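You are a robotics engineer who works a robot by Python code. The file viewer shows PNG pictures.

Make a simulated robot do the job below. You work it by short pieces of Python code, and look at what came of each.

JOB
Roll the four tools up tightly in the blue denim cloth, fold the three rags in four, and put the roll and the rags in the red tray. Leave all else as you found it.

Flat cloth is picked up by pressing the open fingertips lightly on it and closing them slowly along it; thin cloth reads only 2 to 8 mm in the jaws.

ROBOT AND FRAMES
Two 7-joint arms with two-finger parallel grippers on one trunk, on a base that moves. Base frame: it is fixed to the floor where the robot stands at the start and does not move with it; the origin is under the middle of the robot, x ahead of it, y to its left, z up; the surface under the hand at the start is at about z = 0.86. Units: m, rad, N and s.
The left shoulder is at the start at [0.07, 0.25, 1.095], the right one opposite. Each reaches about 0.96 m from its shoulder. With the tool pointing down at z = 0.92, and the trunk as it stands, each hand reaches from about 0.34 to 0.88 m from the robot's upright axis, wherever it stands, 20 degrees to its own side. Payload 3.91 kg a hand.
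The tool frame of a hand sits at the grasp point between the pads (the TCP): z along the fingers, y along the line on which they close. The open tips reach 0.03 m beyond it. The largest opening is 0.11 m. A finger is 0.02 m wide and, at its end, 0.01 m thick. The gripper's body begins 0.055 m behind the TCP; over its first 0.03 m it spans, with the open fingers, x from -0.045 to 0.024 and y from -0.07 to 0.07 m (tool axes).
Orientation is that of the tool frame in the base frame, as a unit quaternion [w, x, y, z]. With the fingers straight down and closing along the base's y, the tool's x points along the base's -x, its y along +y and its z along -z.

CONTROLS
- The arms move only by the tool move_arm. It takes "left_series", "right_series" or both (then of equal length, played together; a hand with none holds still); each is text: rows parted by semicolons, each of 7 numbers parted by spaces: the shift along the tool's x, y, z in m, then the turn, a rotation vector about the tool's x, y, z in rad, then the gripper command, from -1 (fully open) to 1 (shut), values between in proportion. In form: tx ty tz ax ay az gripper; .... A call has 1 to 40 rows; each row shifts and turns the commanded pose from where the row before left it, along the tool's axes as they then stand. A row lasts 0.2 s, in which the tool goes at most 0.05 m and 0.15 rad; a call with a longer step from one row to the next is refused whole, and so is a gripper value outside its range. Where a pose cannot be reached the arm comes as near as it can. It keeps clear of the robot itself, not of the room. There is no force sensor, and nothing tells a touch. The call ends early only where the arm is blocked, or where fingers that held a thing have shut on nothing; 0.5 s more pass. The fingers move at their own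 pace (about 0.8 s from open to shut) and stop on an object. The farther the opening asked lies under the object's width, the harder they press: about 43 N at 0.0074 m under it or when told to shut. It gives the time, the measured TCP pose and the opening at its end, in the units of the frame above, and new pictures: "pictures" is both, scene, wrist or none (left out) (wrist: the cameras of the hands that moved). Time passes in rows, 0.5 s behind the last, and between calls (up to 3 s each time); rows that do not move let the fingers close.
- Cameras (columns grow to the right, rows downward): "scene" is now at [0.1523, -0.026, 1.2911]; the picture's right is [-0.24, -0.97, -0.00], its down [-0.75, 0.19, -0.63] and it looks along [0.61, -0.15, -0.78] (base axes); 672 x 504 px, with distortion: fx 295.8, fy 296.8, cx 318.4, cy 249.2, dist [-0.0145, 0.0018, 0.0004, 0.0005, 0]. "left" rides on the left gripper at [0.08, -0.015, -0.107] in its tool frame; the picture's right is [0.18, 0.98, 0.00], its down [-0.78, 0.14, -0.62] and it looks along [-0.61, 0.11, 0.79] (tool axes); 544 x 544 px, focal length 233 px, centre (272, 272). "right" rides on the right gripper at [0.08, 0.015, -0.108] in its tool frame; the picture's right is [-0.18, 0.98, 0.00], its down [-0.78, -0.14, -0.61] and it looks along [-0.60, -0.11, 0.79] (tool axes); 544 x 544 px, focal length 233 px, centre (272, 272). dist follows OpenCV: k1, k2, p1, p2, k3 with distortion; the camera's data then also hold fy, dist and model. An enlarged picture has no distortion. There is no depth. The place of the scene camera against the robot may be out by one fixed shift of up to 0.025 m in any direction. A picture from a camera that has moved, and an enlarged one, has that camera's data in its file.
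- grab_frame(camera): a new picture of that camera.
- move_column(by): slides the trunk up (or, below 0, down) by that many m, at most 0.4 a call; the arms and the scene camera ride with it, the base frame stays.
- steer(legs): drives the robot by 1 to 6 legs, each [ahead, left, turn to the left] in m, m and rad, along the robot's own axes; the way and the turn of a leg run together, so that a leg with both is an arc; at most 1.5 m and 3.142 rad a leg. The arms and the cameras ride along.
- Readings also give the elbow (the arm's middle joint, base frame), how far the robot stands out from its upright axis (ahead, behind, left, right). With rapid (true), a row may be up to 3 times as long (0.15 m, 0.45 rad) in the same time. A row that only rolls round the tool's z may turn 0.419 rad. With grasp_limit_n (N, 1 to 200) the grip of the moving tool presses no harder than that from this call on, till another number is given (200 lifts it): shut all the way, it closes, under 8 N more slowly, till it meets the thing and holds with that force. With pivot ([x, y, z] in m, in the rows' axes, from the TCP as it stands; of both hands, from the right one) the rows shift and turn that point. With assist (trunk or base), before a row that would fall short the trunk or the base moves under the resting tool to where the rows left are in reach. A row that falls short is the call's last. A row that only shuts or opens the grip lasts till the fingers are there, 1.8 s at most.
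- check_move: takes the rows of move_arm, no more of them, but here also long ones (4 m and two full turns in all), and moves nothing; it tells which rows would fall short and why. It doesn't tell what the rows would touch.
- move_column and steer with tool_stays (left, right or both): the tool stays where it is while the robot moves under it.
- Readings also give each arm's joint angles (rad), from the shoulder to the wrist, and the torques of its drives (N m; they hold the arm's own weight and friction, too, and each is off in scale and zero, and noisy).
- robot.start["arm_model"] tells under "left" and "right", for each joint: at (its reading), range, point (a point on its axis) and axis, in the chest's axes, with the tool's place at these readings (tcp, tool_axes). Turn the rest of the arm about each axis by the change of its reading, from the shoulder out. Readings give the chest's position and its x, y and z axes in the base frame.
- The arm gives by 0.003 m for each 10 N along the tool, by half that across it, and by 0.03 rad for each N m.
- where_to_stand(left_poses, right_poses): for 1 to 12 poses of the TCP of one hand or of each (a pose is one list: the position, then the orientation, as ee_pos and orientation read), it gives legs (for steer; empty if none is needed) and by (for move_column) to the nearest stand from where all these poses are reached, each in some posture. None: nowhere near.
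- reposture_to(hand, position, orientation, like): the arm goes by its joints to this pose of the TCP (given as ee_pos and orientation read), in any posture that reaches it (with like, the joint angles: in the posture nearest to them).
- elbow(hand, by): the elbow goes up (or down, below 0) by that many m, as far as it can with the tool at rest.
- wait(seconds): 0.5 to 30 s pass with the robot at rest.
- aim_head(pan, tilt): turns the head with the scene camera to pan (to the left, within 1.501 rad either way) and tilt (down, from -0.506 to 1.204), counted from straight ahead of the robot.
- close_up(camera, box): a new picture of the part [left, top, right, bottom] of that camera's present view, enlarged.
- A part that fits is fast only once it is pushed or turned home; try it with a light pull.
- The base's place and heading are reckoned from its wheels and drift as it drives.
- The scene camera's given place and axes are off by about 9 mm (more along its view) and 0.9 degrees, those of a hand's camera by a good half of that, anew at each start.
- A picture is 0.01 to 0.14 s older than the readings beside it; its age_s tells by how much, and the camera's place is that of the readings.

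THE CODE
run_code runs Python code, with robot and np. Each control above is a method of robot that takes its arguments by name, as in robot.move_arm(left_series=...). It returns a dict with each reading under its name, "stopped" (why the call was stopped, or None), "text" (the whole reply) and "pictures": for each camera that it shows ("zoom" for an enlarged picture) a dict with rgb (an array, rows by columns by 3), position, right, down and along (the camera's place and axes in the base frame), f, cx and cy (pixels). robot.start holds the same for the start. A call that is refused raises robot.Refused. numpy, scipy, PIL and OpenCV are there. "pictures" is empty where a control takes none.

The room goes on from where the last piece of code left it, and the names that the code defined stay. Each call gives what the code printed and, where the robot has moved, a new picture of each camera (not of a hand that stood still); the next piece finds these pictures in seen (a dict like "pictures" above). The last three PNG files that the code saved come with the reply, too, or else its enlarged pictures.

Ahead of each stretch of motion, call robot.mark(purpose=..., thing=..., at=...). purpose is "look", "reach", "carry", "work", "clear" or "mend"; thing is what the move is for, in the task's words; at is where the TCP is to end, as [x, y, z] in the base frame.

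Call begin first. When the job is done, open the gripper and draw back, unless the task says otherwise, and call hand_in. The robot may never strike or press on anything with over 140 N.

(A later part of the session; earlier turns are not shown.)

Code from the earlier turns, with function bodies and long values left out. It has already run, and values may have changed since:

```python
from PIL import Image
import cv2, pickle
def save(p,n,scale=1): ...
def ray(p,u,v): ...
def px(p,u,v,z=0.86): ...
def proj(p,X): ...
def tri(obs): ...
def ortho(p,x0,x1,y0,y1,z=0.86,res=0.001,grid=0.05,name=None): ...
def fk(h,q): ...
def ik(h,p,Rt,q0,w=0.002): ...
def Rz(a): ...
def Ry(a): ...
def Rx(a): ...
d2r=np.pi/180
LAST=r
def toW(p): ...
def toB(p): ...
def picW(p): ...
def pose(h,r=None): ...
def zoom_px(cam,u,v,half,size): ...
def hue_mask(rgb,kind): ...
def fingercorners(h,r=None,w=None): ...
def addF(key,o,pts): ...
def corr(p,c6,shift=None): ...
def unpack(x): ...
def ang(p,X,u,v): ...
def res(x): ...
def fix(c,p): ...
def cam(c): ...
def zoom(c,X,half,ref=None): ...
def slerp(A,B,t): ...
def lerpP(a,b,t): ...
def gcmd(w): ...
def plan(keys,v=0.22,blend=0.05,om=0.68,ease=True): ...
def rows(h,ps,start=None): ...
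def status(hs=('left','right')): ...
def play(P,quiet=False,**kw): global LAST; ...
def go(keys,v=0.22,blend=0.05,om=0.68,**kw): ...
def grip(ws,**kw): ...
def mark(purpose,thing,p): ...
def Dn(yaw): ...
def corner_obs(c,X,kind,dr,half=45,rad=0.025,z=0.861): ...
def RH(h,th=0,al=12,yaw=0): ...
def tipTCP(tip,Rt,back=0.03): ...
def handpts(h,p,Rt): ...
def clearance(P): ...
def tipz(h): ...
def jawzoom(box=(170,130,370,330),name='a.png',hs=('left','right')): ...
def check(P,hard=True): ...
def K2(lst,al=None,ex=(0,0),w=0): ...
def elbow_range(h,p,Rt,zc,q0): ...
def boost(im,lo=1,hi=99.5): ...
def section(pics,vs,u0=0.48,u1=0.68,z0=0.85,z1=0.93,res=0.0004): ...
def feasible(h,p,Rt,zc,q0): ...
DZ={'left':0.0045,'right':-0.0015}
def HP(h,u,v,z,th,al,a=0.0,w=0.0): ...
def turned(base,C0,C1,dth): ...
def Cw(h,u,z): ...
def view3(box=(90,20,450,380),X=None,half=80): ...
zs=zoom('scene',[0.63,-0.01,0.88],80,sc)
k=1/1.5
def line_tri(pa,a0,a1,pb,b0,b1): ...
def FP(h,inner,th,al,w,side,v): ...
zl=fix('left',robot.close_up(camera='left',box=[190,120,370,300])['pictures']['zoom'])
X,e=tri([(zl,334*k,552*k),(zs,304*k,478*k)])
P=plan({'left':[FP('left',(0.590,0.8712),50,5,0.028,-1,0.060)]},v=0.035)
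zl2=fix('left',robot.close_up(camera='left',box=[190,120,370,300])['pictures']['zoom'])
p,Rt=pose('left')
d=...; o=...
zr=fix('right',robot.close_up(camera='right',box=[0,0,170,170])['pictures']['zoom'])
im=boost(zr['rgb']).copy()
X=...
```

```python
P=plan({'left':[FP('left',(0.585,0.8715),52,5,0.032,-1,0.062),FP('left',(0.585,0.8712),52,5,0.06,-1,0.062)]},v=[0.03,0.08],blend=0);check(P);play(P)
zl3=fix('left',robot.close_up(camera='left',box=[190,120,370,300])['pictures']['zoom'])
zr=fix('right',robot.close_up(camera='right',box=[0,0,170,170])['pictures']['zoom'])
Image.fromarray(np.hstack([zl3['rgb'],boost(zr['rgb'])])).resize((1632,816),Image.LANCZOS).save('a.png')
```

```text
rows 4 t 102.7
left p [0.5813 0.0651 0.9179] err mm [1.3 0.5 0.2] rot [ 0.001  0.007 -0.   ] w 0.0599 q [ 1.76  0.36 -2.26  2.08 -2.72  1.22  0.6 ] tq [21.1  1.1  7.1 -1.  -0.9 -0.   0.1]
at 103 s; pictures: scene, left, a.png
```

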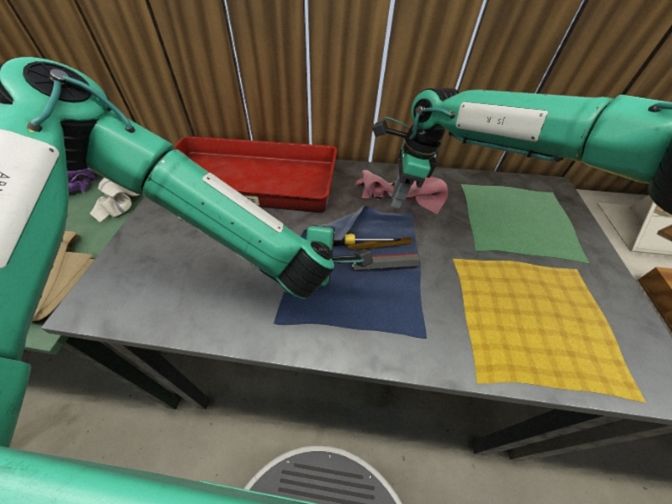

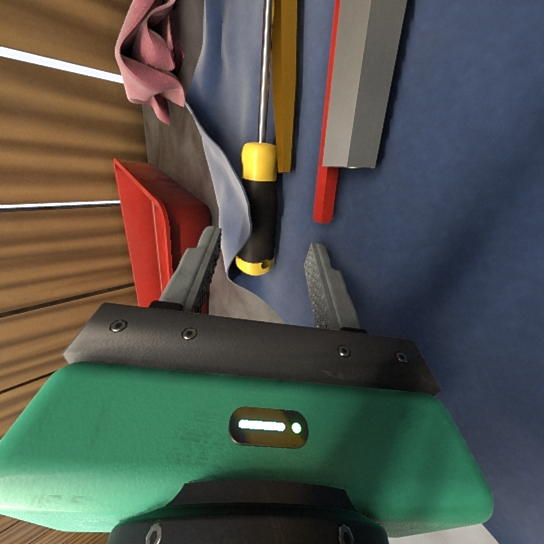

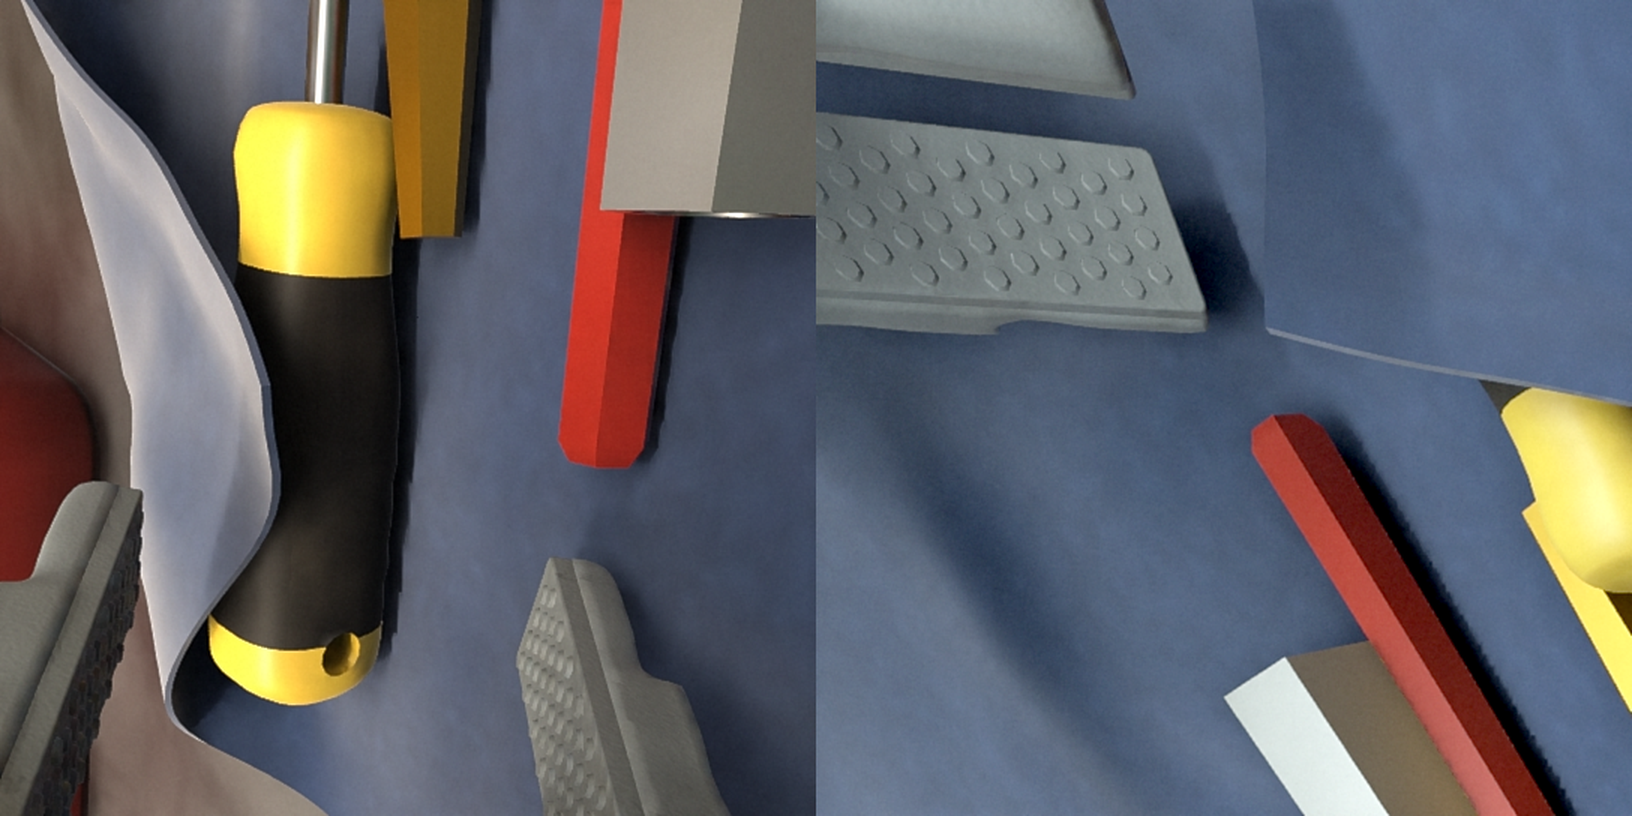

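```python
X,e=tri([(zl3,268*k,385*k),(zr,450*k,329*k)]);print(X,e)
print('rod end check',tri([(zl3,598*k,466*k),(zr,(1275-816)*k,420*k)]))
rc=cam('right');sc=cam('scene');zs=zoom('scene',[0.68,0.02,0.88],70,sc)
Image.fromarray(boost(zs['rgb'],1,98)).resize((1008,759)).save('b.png')
ortho(rc,0.52,0.80,-0.18,0.18,z=0.868,res=0.0005,grid=0.02,name='a.png');
```

```text
[0.6171 0.0318 0.905 ] [np.float64(0.00518744544729293), np.float64(0.005187445447292963)]
rod end check (array([0.5854, 0.0347, 0.8669]), [np.float64(0.005355288772252209), np.float64(0.005355288772252226)])
at 103 s; pictures: b.png, a.png
```

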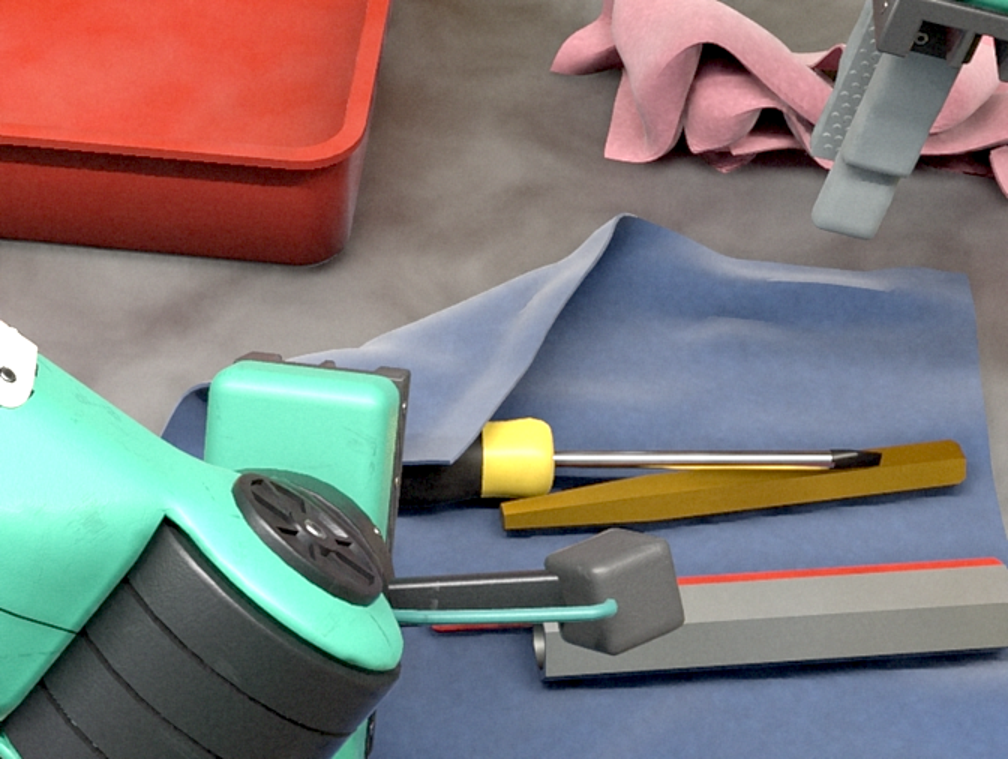

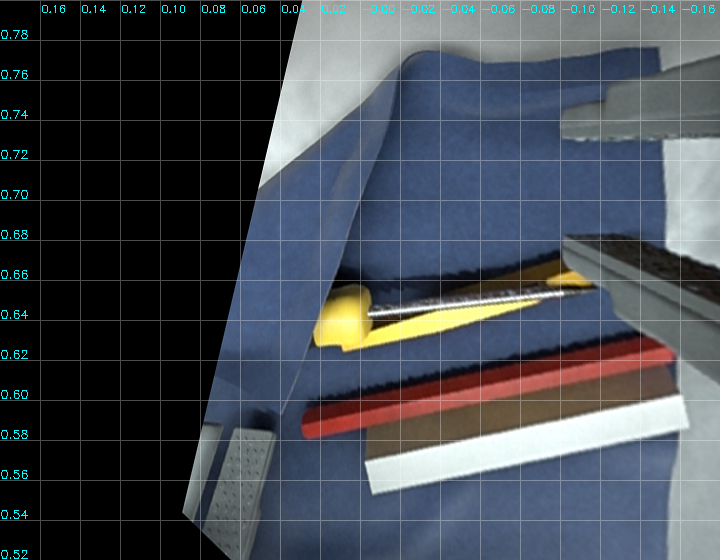

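```python
P=plan({'left':[FP('left',(0.600,0.893),52,5,0.06,-1,0.047),FP('left',(0.622,0.896),52,5,0.06,-1,0.045),FP('left',(0.630,0.900),52,5,0.06,-1,0.045)]},v=[0.08,0.04,0.04],blend=[0.008,0.004]);check(P);play(P,quiet=True)
zl3=fix('left',robot.close_up(camera='left',box=[190,120,370,300])['pictures']['zoom'])
P={'left':[FP('left',(0.630+0.0005*i,0.900+0.0007*i),52,5,w,-1,0.045) for i,w in enumerate((0.048,0.036,0.024,0.014,0.006,0,0))]};play(P,grasp_limit_n=200)
zl4=fix('left',robot.close_up(camera='left',box=[190,120,370,300])['pictures']['zoom'])
Image.fromarray(np.hstack([zl3['rgb'],zl4['rgb']])).save('a.png')
```

```text
rows 7 t 106.3
left p [0.6103 0.0475 0.9269] err mm [ 0.8 -0.1 -0.2] rot [ 0.002  0.002 -0.001] w 0.0 q [ 1.78  0.32 -2.24  1.99 -2.66  1.16  0.56] tq [21.5  0.1  7.9 -2.4 -0.9 -0.1  0.2]
at 106 s; pictures: scene, left, a.png
```

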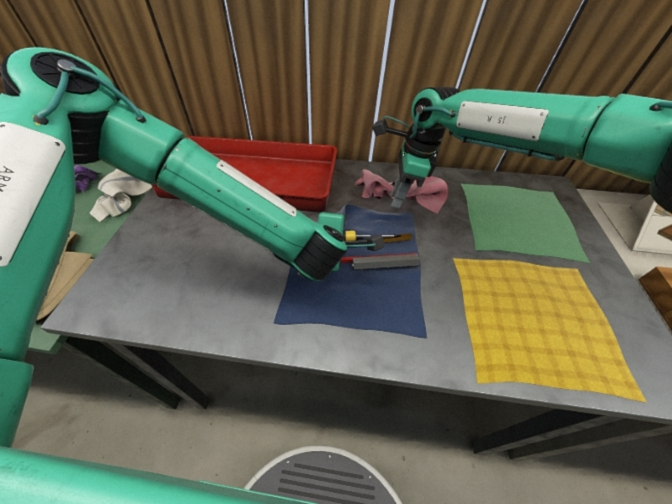

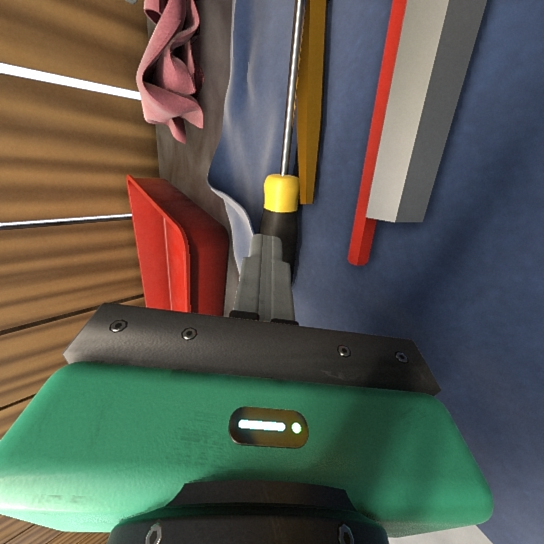

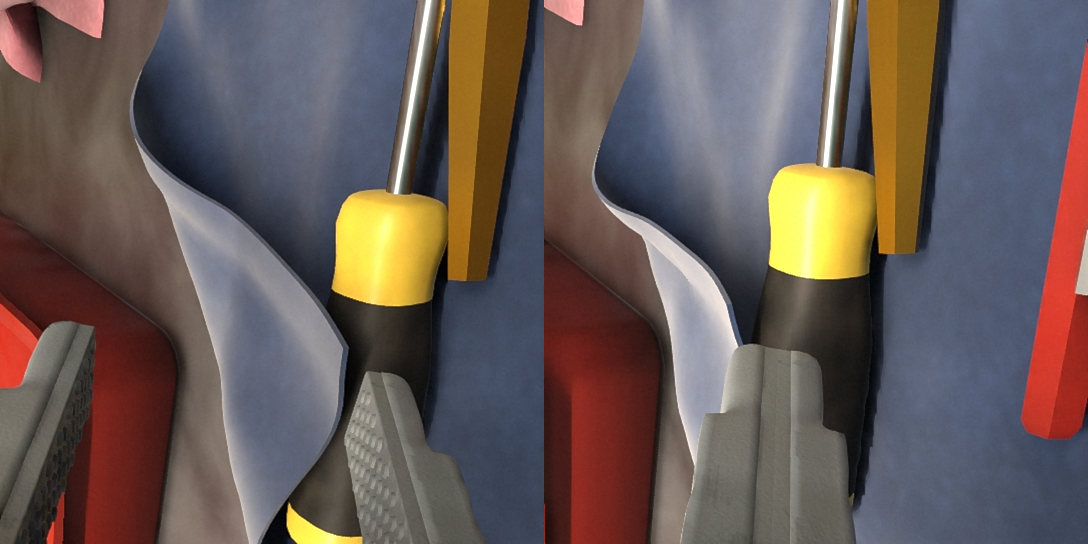

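```python
P=plan({'left':[HP('left',0.672,0.068,0.906,44,5),HP('left',0.705,0.098,0.888,32,5),HP('left',0.730,0.118,0.880,25,5),HP('left',0.722,0.118,0.935,15,5,0,0.0),HP('left',0.66,0.10,0.965,0,5,0,0.03)]},v=[0.07,0.07,0.05,0.1,0.15],blend=[0.015,0.012,0,0.02],om=0.5);print(clearance(P));check(P);play(P)
lc,rc,sc=cam('left'),cam('right'),cam('scene')
zs=zoom('scene',[0.64,-0.01,0.88],90,sc)
Image.fromarray(boost(zs['rgb'],1,98)).resize((1008,759)).save('b.png')
Image.fromarray(np.hstack([boost(ortho(p,0.52,0.80,-0.18,0.18,z=0.868,res=0.0006,grid=0.02)) for p in(lc,rc)])).save('a.png')
```

```text
0.048
rows 17 t 111.5
left p [0.6612 0.1031 0.9998] err mm [1.2 0.5 0.4] rot [ 0.002  0.001 -0.001] w 0.03 q [ 1.84  0.42 -2.    1.47 -1.23  1.23 -0.63] tq [24.7 -0.8  8.6 -4.8 -0.3 -0.4  0.2]
at 112 s; pictures: scene, left, b.png, a.png
```

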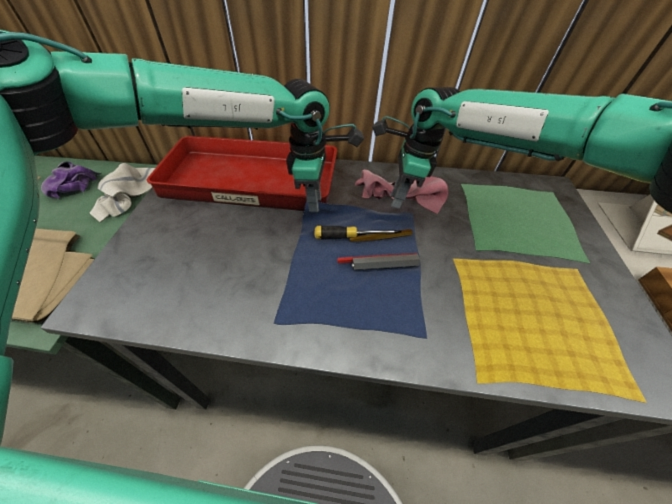

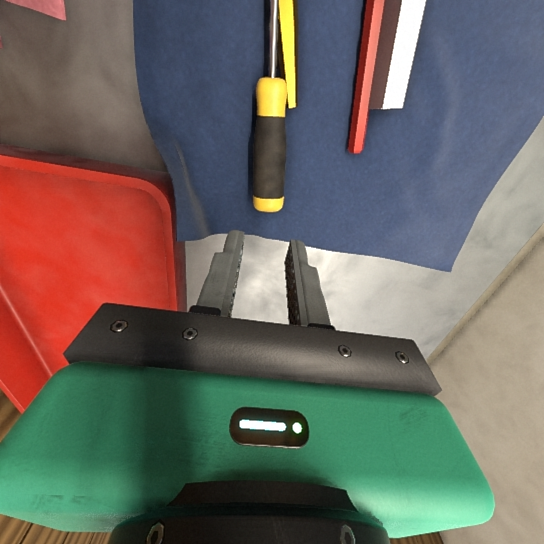

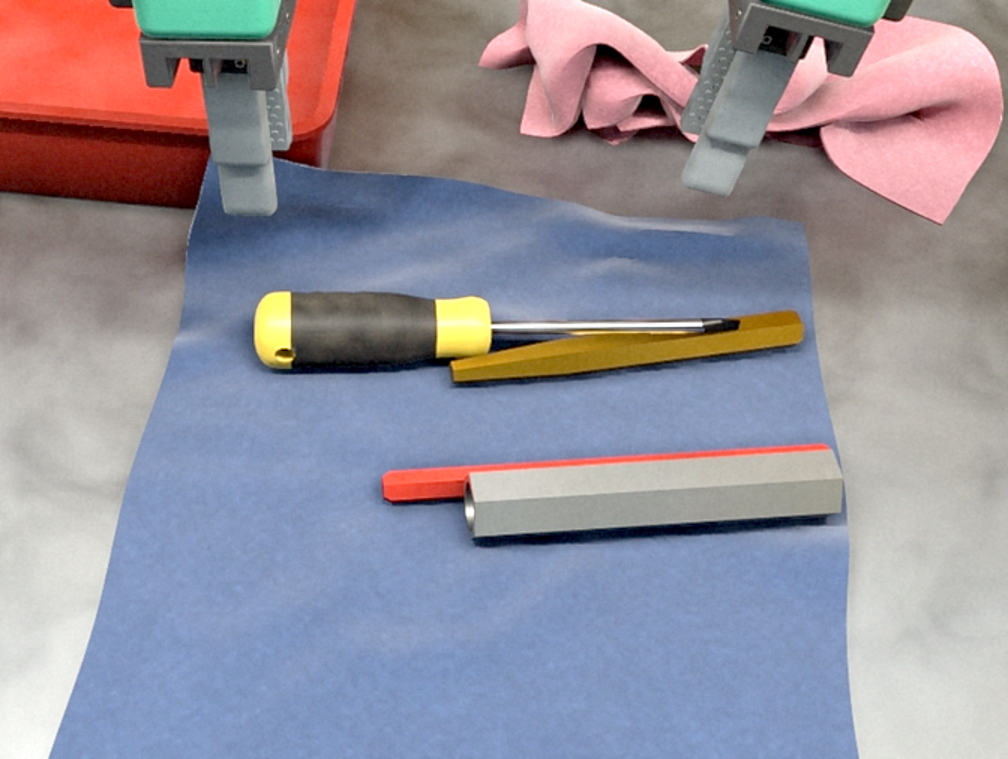

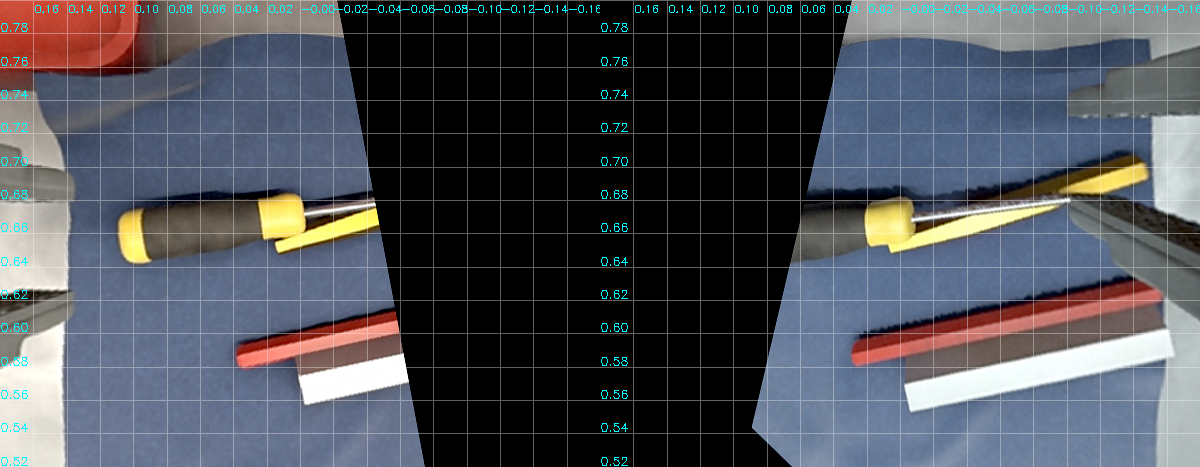

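```python
def edges(kind,box,us=(),vs=(),z=0.861,pic=None):
    x0,x1,y0,y1=box;im=ortho(pic,x0,x1,y0,y1,z=z,res=0.0005,grid=0);m=hue_mask(im,kind)
    for u in us:
        c=np.nonzero(m[int((x1-u)/0.0005)])[0];print('u',u,'v edges %.4f %.4f'%(y1-c.min()*0.0005,y1-c.max()*0.0005))
    for v in vs:
        c=np.nonzero(m[:,int((y1-v)/0.0005)])[0];print('v',v,'u edges %.4f %.4f'%(x1-c.min()*0.0005,x1-c.max()*0.0005))
sc=cam('scene');zs=zoom('scene',[0.56,0,0.86],110,sc)
edges('blue',(0.36,0.82,-0.2,0.2),(0.44,0.48,0.52,0.55,0.58,0.66,0.72),(0.13,0.085,0.04,0,-0.05,-0.10,-0.14),pic=zs)
lc=cam('left')
Image.fromarray(np.vstack([ortho(zs,0.52,0.72,-0.18,0.16,z=0.887,res=0.0004,grid=0.02),ortho(lc,0.52,0.72,-0.18,0.16,z=0.887,res=0.0004,grid=0.02)])).save('a.png')
```

```text
u 0.44 v edges 0.1465 -0.1545
u 0.48 v edges 0.1440 -0.1520
u 0.52 v edges 0.1430 -0.1500
u 0.55 v edges 0.1440 -0.1510
u 0.58 v edges 0.1445 -0.1545
u 0.66 v edges 0.1370 -0.1505
u 0.72 v edges 0.1460 -0.1470
v 0.13 u edges 0.7480 0.4105
v 0.085 u edges 0.7865 0.4200
v 0.04 u edges 0.7890 0.4245
v 0 u edges 0.7850 0.4235
v -0.05 u edges 0.7665 0.4260
v -0.1 u edges 0.7680 0.4260
v -0.14 u edges 0.7800 0.4235
at 112 s; pictures: a.png
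```

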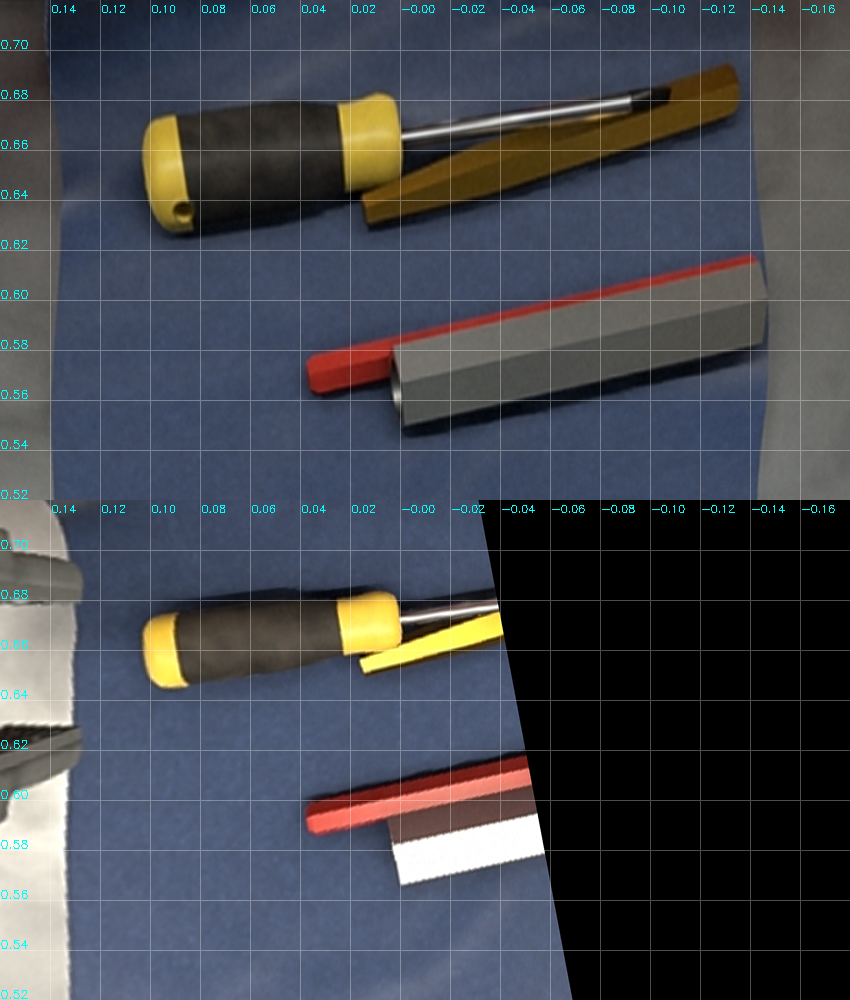

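```python
def HY(h,u,v,z,th=0,al=0,yaw=0,w=0.0):
    Rt=RH(h,th,al,yaw);return (tipTCP([u,v,z+DZ[h]],Rt),Rt,w)
mark('mend','box spanner',HY('left',0.592,-0.071,0.870,15,0,13)[0])
keys={'left':[HY('left',0.61,0.0,0.955,8,0,8,0.04),HY('left',0.582,-0.073,0.93,15,0,13,0.04),HY('left',0.5855,-0.0725,0.895,15,0,13,0.04)],
      'right':[HY('right',0.62,-0.28,0.99,0,10,0,0.03),HY('right',0.52,-0.36,0.99,0,10,0,0.03),HY('right',0.50,-0.37,0.985,0,10,0,0.03)]}
P=plan(keys,v=[0.22,0.2,0.1],blend=[0.05,0.015]);print(clearance(P));check(P);play(P)
lc=cam('left');ortho(lc,0.54,0.72,-0.18,0.10,z=0.887,res=0.0004,grid=0.02,name='a.png');
```

```text
0.053
rows 11 t 114.9
left p [ 0.5793 -0.0746  0.9288] err mm [ 1.3 -0.4  0.3] rot [-0.002  0.003 -0.004] w 0.0401 q [ 1.86 -0.02 -2.14  1.57 -1.53  1.06  0.22] tq [23.2  3.1  7.4 -4.9 -0.5 -0.2  0.2]
right p [ 0.4982 -0.3751  1.0132] err mm [-1.8  0.1  0.2] rot [-0.006 -0.002 -0.004] w 0.0296 q [ 2.08  1.26 -2.14  2.   -1.34  1.32 -0.9 ] tq [14.8 -7.4  7.3  0.3  0.4  0.2  0. ]
at 115 s; pictures: scene, right, left, a.png
```

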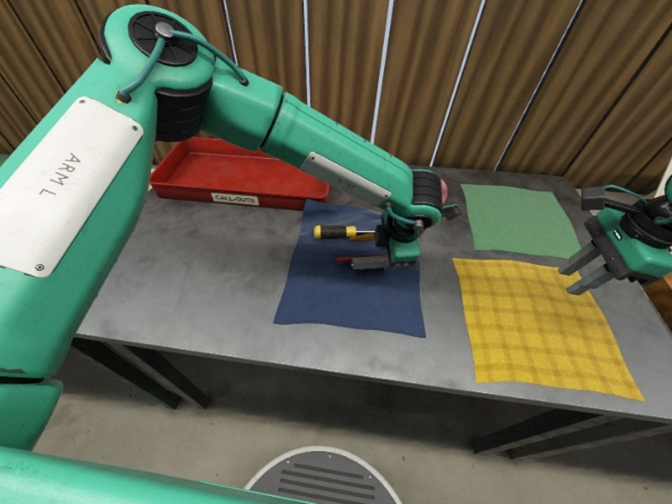

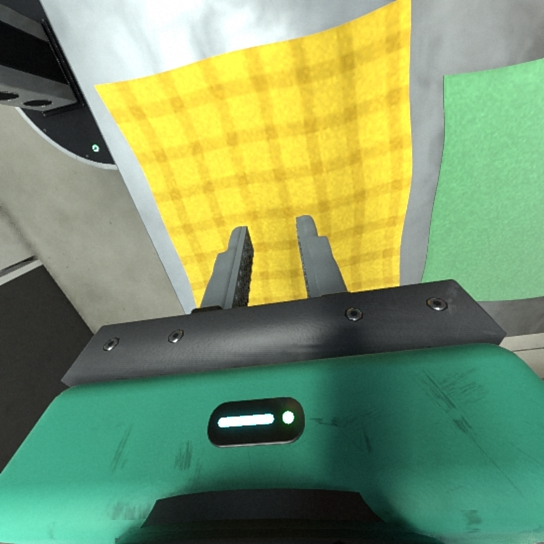

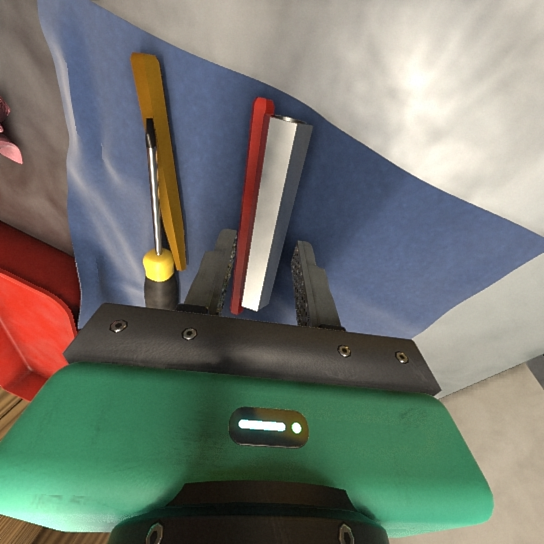

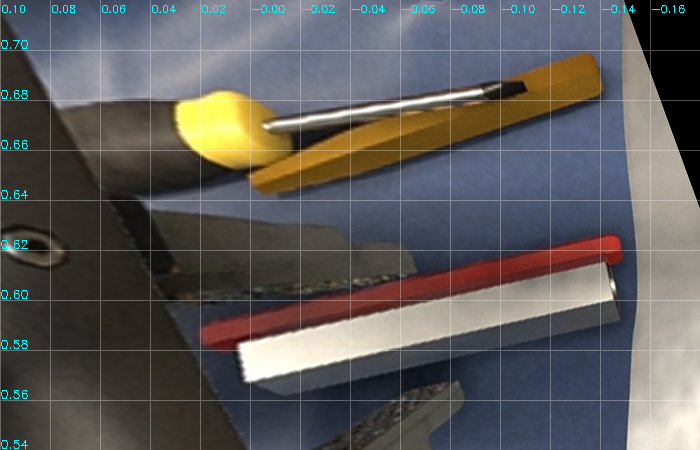

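```python
go({'left':[HY('left',0.5915,-0.070,0.8698,15,0,13,0.04)]},v=0.06,quiet=True)
grip({'left':0.0})
w=LAST['left_width'];assert 0.022<w<0.034
mark('mend','lay the box spanner square',HY('left',0.544,-0.0575,0.872,15,0,0)[0])
go({'left':[HY('left',0.585,-0.0715,0.888,15,0,13),HY('left',0.546,-0.0575,0.888,15,0,0),HY('left',0.544,-0.0575,0.8715,15,0,0)]},v=[0.06,0.08,0.04],blend=0.012)
lc=cam('left');ortho(lc,0.50,0.68,-0.18,0.10,z=0.888,res=0.0004,grid=0.02,name='a.png');
```

```text
rows 1 t 116.7
left p [ 0.5849 -0.0713  0.9049] err mm [1.  0.4 1.6] rot [ 0.001  0.003 -0.001] w 0.0268 q [ 1.82 -0.02 -2.16  1.54 -1.56  1.04  0.22] tq [22.1  2.   6.9 -4.  -0.4 -0.3  0.2]
STOPPED stopped in row 2 (left hand): the arm was blocked; the commanded pose is now the measured one
left p [ 0.5852 -0.0713  0.906 ] err mm [ 49.  -13.8   1. ] rot [0.004 0.    0.223] w 0.0256 q [ 1.83 -0.02 -2.16  1.55 -1.56  1.04  0.22] tq [23.9  3.2  9.  -5.3 -0.6 -0.3  0.2]
Traceback (most recent call last):
  File "code49", line 5, in <module>
    go({'left':[HY('left',0.585,-0.0715,0.888,15,0,13),HY('left',0.546,-0.0575,0.888,15,0,0),HY('left',0.544,-0.0575,0.8715,15,0,0)]},v=[0.06,0.08,0.04],blend=0.012)
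    ~~^^^^^^^^^^^^^^^^^^^^^^^^^^^^^^^^^^^^^^^^^^^^^^^^^^^^^^^^^^^^^^^^^^^^^^^^^^^^^^^^^^^^^^^^^^^^^^^^^^^^^^^^^^^^^^^^^^^^^^^^^^^^^^^^^^^^^^^^^^^^^^^^^^^^^^^^^^^^^^^
  File "code11", line 57, in go
    def go(keys,v=0.22,blend=0.05,om=0.68,**kw): return play(plan(keys,v,blend,om),**kw)
                                                        ~~~~^^^^^^^^^^^^^^^^^^^^^^^^^^^^
  File "code11", line 51, in play
    raise RuntimeError('stopped: '+r['text'][:400])
RuntimeError: stopped: time_s: 117.5
left_ee_pos: [0.6103, -0.41, 0.906]
left_orientation: [-0.109, 0.819, -0.559, 0.072]
left_width: 0.0256
left_joint angles: [1.826, -0.024, -2.161, 1.548, -1.56, 1.04, 0.216]
left_joint torques: [23.91, 3.18, 9.0, -5.33, -0.59, -0.26, 0.23]
left_elbow: [0.4431, -0.1332, 1.2852]
right_ee_pos: [0.5706, -0.7234, 1.0131]
right_orientation: [-0.064, 0.651, 0.754, 0.056]
right_width: 0.0296
at 118 s; pictures: scene, left
```

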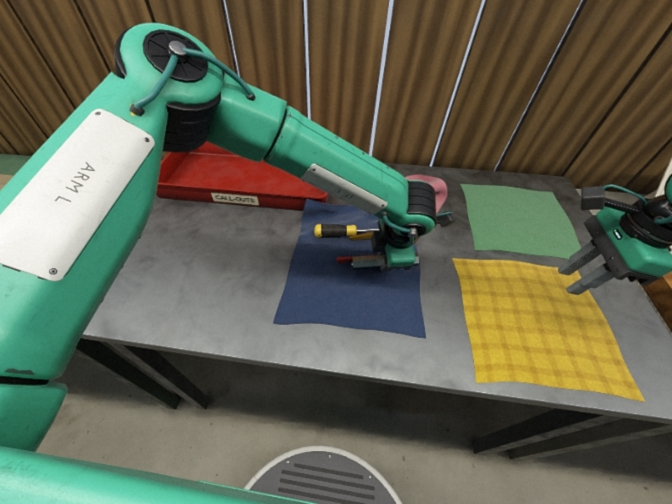

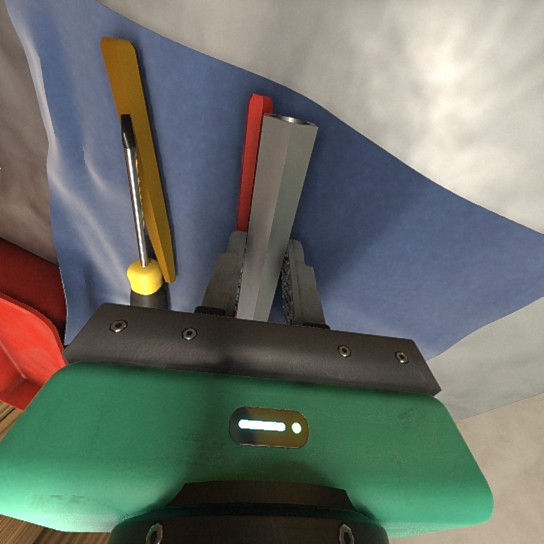

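```python
print(LAST['text'])
zl=fix('left',robot.close_up(camera='left',box=[190,170,350,330])['pictures']['zoom'])
zr=fix('right',robot.close_up(camera='right',box=[200,0,544,344])['pictures']['zoom'])
sc=cam('scene');zs=zoom('scene',[0.59,-0.07,0.90],50,sc)
Image.fromarray(np.hstack([boost(zl['rgb']),np.pad(boost(zs['rgb'],1,97),((0,544-zs['rgb'].shape[0]),(0,0),(0,0)))])).save('a.png')
```

```text
time_s: 117.5
left_ee_pos: [0.6103, -0.41, 0.906]
left_orientation: [-0.109, 0.819, -0.559, 0.072]
left_width: 0.0256
left_joint angles: [1.826, -0.024, -2.161, 1.548, -1.56, 1.04, 0.216]
left_joint torques: [23.91, 3.18, 9.0, -5.33, -0.59, -0.26, 0.23]
left_elbow: [0.4431, -0.1332, 1.2852]
right_ee_pos: [0.5706, -0.7234, 1.0131]
right_orientation: [-0.064, 0.651, 0.754, 0.056]
right_width: 0.0296
right_joint angles: [2.075, 1.26, -2.142, 1.998, -1.342, 1.321, -0.904]
right_joint torques: [15.38, -6.82, 6.98, 0.35, 0.47, 0.2, -0.03]
right_elbow: [0.31, -1.013, 1.2529]
left joints allow a turn about the tool's z of: [3.142, -2.793]
trunk travel left (down, up): [-0.631, 0.309]
robot x, y, heading: [0.0212, -0.427, 0.149]
stands out: [0.63, 0.29, 0.32, 0.71]
chest position: [0.0275, -0.4249, 1.1953]
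chest axes: [[0.9888, 0.1494, -0.004], [-0.1494, 0.9888, 0.002], [0.0042, -0.0014, 1.0]]
head pan, tilt: [0.15, 0.848]
stopped in row 2 (left hand): the arm was blocked; the commanded pose is now the measured one
at 118 s; pictures: a.png
```

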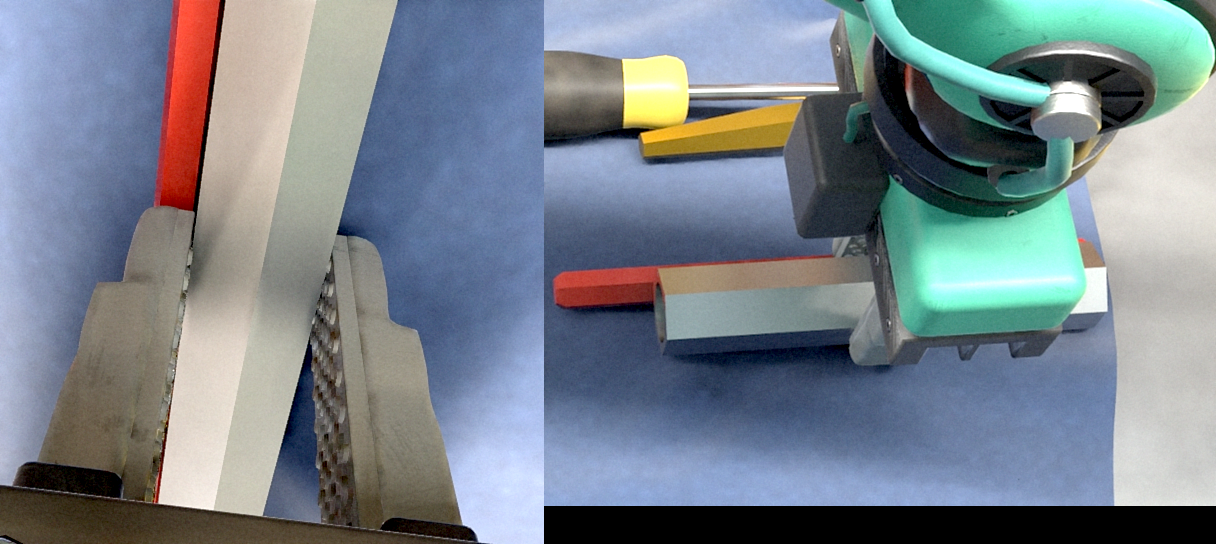

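```python
P=plan({'left':[HY('left',0.587,-0.071,0.890,15,0,13)]},v=0.1);check(P);play(P)
```

```text
rows 1 t 118.2
left p [ 0.5789 -0.0731  0.9253] err mm [-0.6 -0.4  1.8] rot [-0.006  0.     0.005] w 0.0256 q [ 1.86 -0.01 -2.14  1.58 -1.54  1.06  0.23] tq [24.1  3.2  8.6 -4.7 -0.6 -0.1  0.2]
at 118 s; pictures: scene, left
```

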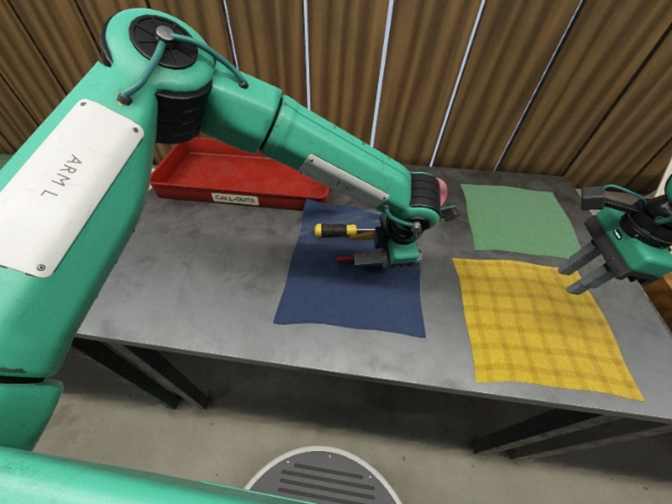

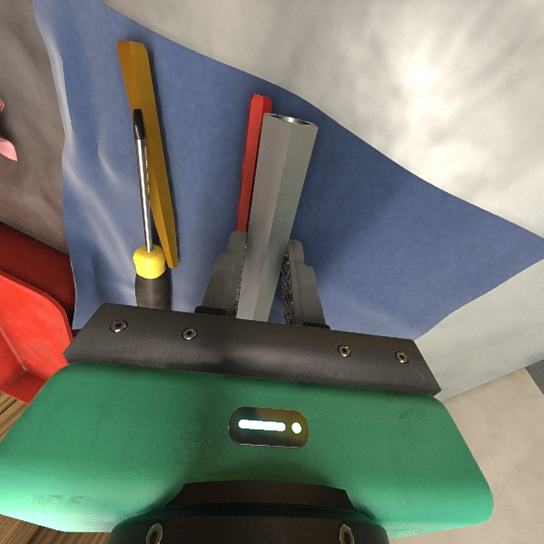

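```python
go({'left':[HY('left',0.546,-0.0575,0.890,15,0,0),HY('left',0.545,-0.0575,0.873,15,0,0)]},v=[0.1,0.05],blend=0.012)
lc=cam('left');a=ortho(lc,0.50,0.72,-0.18,0.14,z=0.878,res=0.0004,grid=0.02)
mark('mend','screwdriver',HY('left',0.664,0.058,0.866,0,0,8)[0])
grip({'left':0.04},quiet=True)
P=plan({'left':[HY('left',0.538,-0.0575,0.91,15,0,0,0.04),HY('left',0.60,0.0,0.945,6,0,4,0.05),HY('left',0.664,0.058,0.935,0,0,8,0.056),HY('left',0.664,0.058,0.91,0,0,8,0.056)]},v=[0.12,0.2,0.2,0.12],blend=[0.02,0.04,0.015]);check(P);play(P)
lc=cam('left');b=ortho(lc,0.50,0.72,-0.18,0.14,z=0.877,res=0.0004,grid=0.02)
Image.fromarray(np.vstack([a,b])).save('a.png')
sc=cam('scene');ortho(zoom('scene',[0.58,0,0.86],80,sc),0.50,0.72,-0.18,0.16,z=0.887,res=0.0004,grid=0.02,name='b.png');
```

```text
rows 5 t 119.7
left p [ 0.5367 -0.0582  0.9071] err mm [-0.5 -0.7  0.6] rot [-0.002 -0.004  0.004] w 0.0256 q [ 1.86  0.03 -2.16  1.75 -1.66  0.98  0.17] tq [22.8  2.2  8.8 -4.  -0.7 -0.3  0.2]
rows 8 t 122.3
left p [0.6627 0.0578 0.9457] err mm [-1.3 -0.2  1.2] rot [-0.009 -0.003  0.001] w 0.0545 q [ 1.78  0.27 -2.06  1.38 -1.27  1.18 -0.43] tq [25.6  0.9  7.8 -4.3 -0.4 -0.4  0.2]
at 122 s; pictures: scene, left, a.png, b.png
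```

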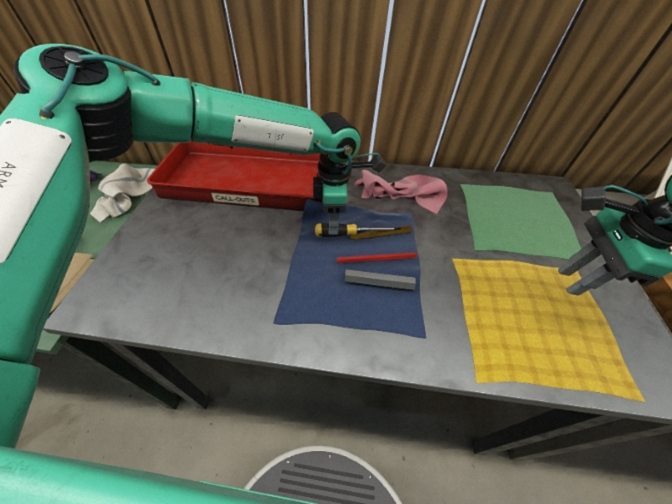

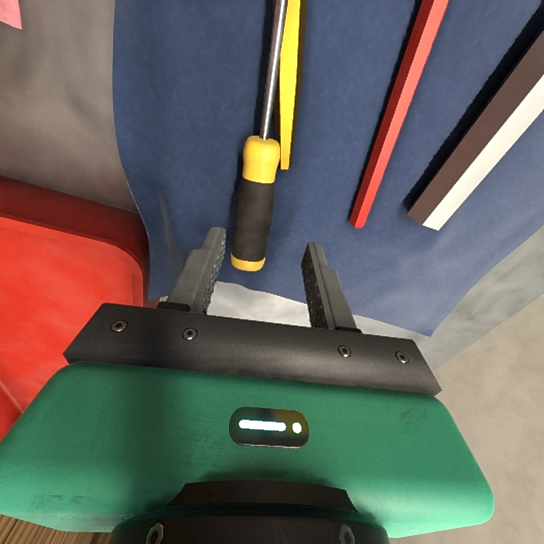

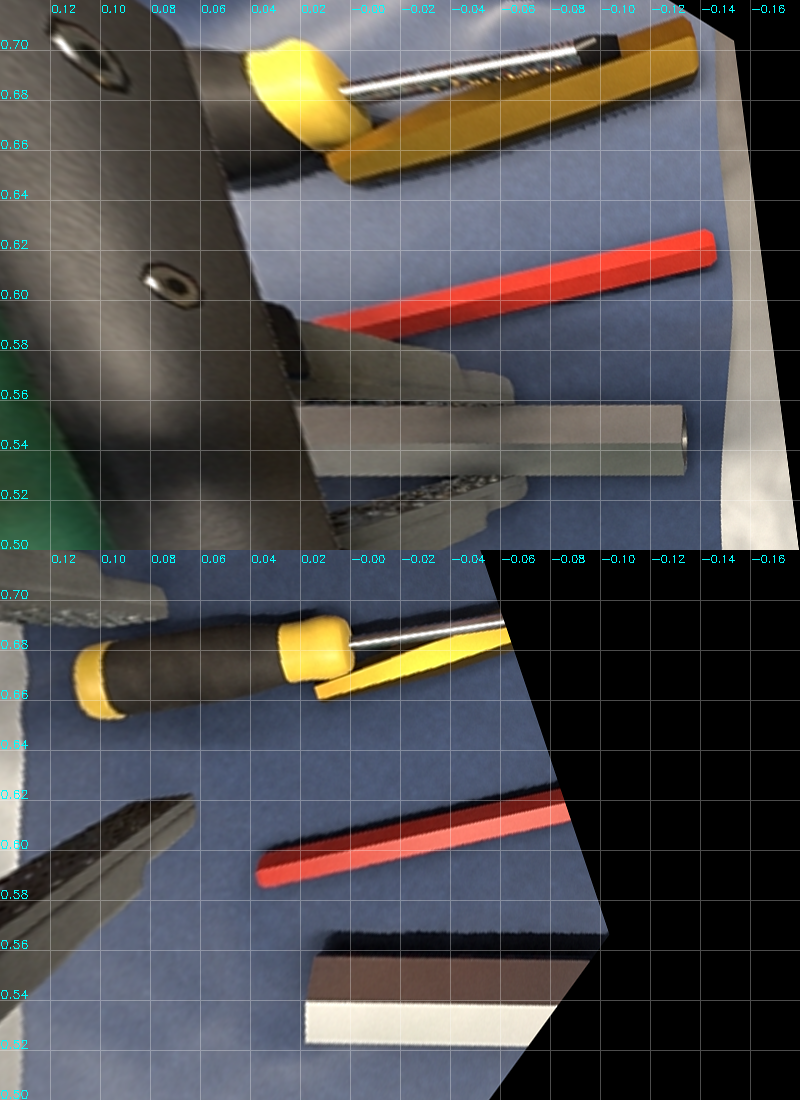

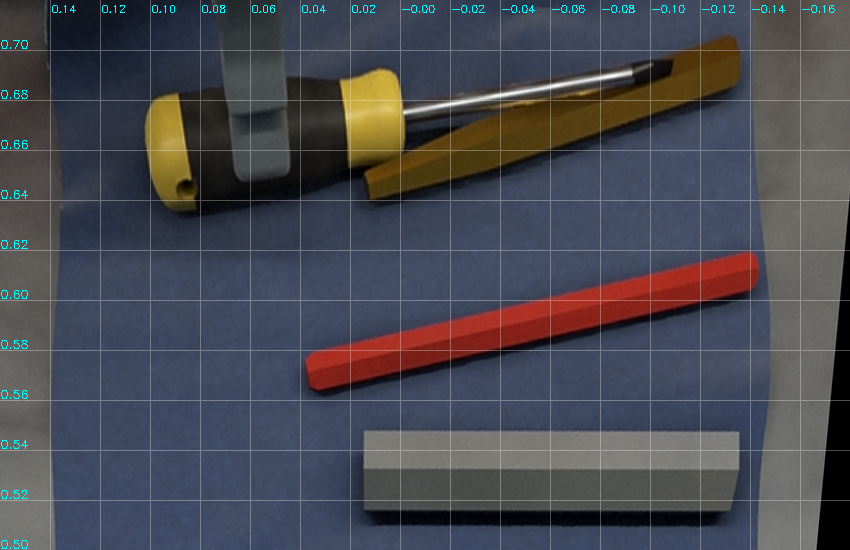

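```python
go({'left':[HY('left',0.677,0.055,0.895,0,0,7.7,0.056),HY('left',0.677,0.055,0.865,0,0,7.7,0.054)]},v=0.1,blend=0.008,quiet=True)
grip({'left':0.0})
w=LAST['left_width'];assert 0.025<w<0.038
mark('mend','lay the screwdriver in line',HY('left',0.56,0.073,0.866)[0])
go({'left':[HY('left',0.677,0.055,0.905,0,0,7.7),HY('left',0.562,0.073,0.91,0,0,0),HY('left',0.561,0.073,0.888,0,0,0)]},v=[0.12,0.18,0.08],blend=[0.02,0.015])
lc=cam('left');a=ortho(lc,0.50,0.64,-0.14,0.16,z=0.875,res=0.0004,grid=0.02);b=ortho(lc,0.50,0.64,-0.14,0.16,z=0.90,res=0.0004,grid=0.02)
sc=cam('scene');c=ortho(zoom('scene',[0.58,0,0.86],80,sc),0.50,0.72,-0.14,0.16,z=0.90,res=0.0004,grid=0.02)
Image.fromarray(np.vstack([a,b,c])).save('a.png')
```

```text
rows 1 t 123.9
left p [0.6765 0.0549 0.9003] err mm [-0.5 -0.1  0.8] rot [-0.006 -0.003  0.004] w 0.0291 q [ 1.71  0.22 -2.1   1.29 -1.28  1.14 -0.47] tq [26.4  0.3  7.8 -5.1 -0.4 -0.2  0.3]
rows 7 t 125.9
left p [0.5602 0.0721 0.9231] err mm [-0.8 -0.9  0.6] rot [-0.003 -0.005  0.003] w 0.0291 q [ 1.84  0.37 -2.14  1.76 -1.39  1.07 -0.29] tq [23.6  0.2  8.8 -3.5 -0.4 -0.4  0.1]
at 126 s; pictures: scene, left, a.png
```

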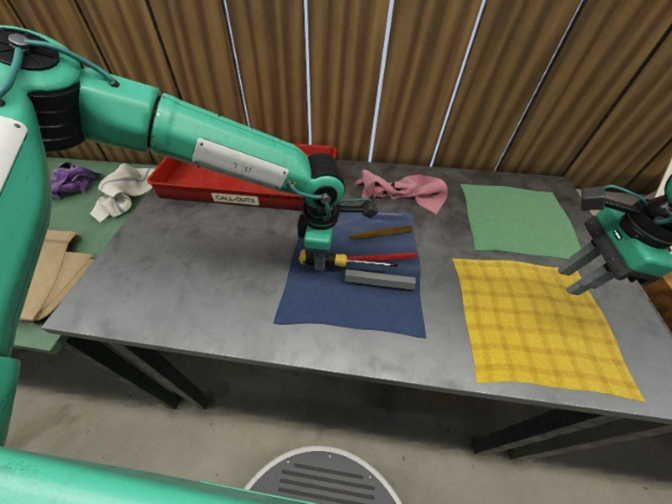

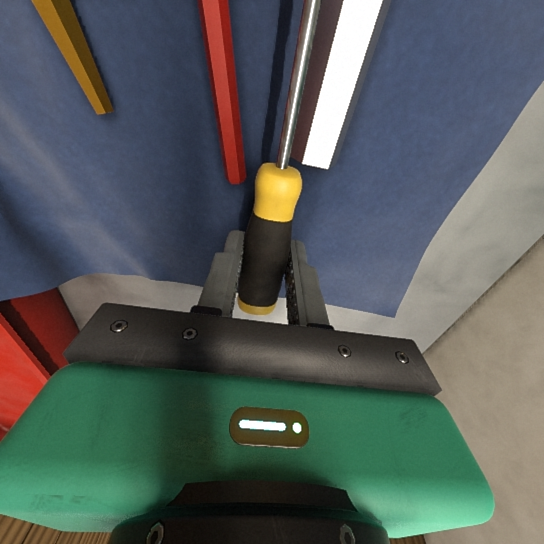

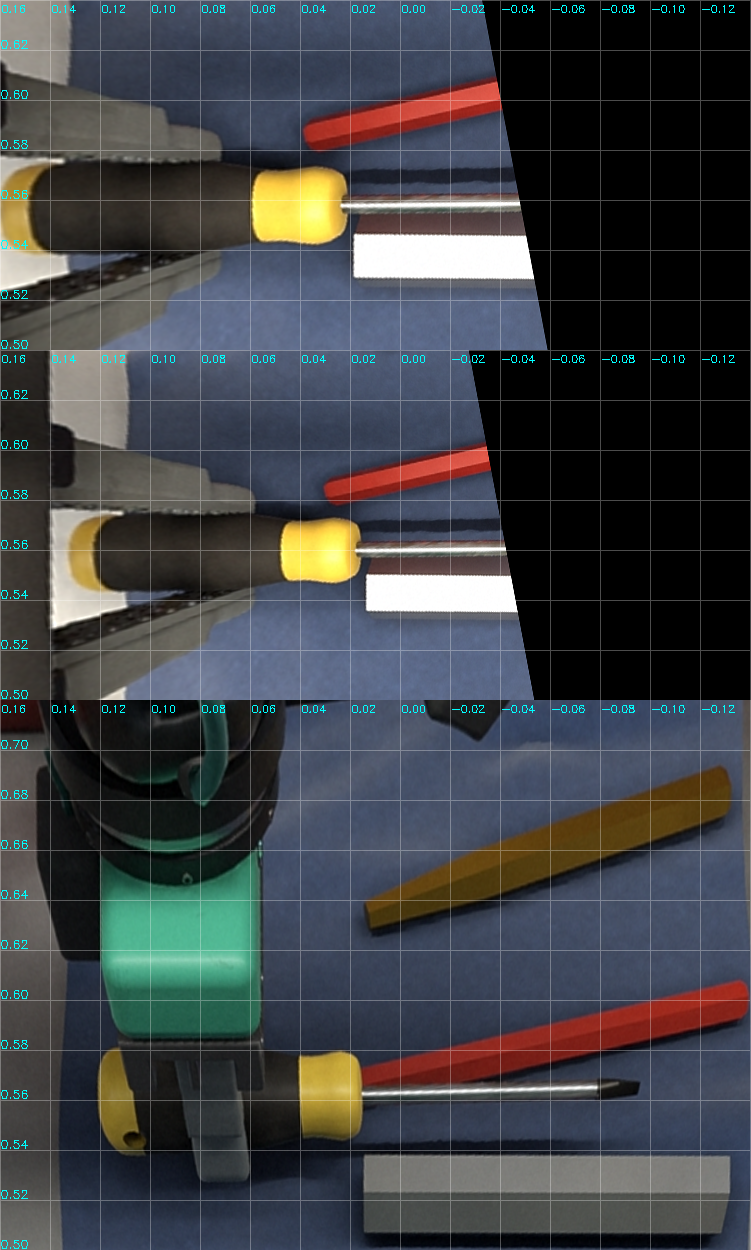

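```python
go({'left':[HY('left',0.560,0.0755,0.8655)]},v=0.06,quiet=True)
grip({'left':0.044},quiet=True)
mark('mend','red rod',HY('left',0.607,-0.056,0.862,0,0,12.6)[0])
P=plan({'left':[HY('left',0.560,0.0755,0.915,0,0,0,0.044),HY('left',0.607,-0.056,0.92,0,0,12.6,0.03),HY('left',0.607,-0.056,0.892,0,0,12.6,0.028)]},v=[0.14,0.2,0.1],blend=[0.02,0.015]);check(P);play(P)
lc=cam('left');ortho(lc,0.50,0.72,-0.18,0.12,z=0.867,res=0.0004,grid=0.02,name='a.png');
```

```text
rows 8 t 129.6
left p [ 0.6066 -0.0568  0.9283] err mm [-0.4 -0.8  1.8] rot [-0.004 -0.002  0.003] w 0.0279 q [ 1.77  0.06 -2.05  1.39 -1.27  1.15 -0.13] tq [25.2  1.8  8.1 -4.3 -0.4 -0.3  0.2]
at 130 s; pictures: scene, left, a.png
```

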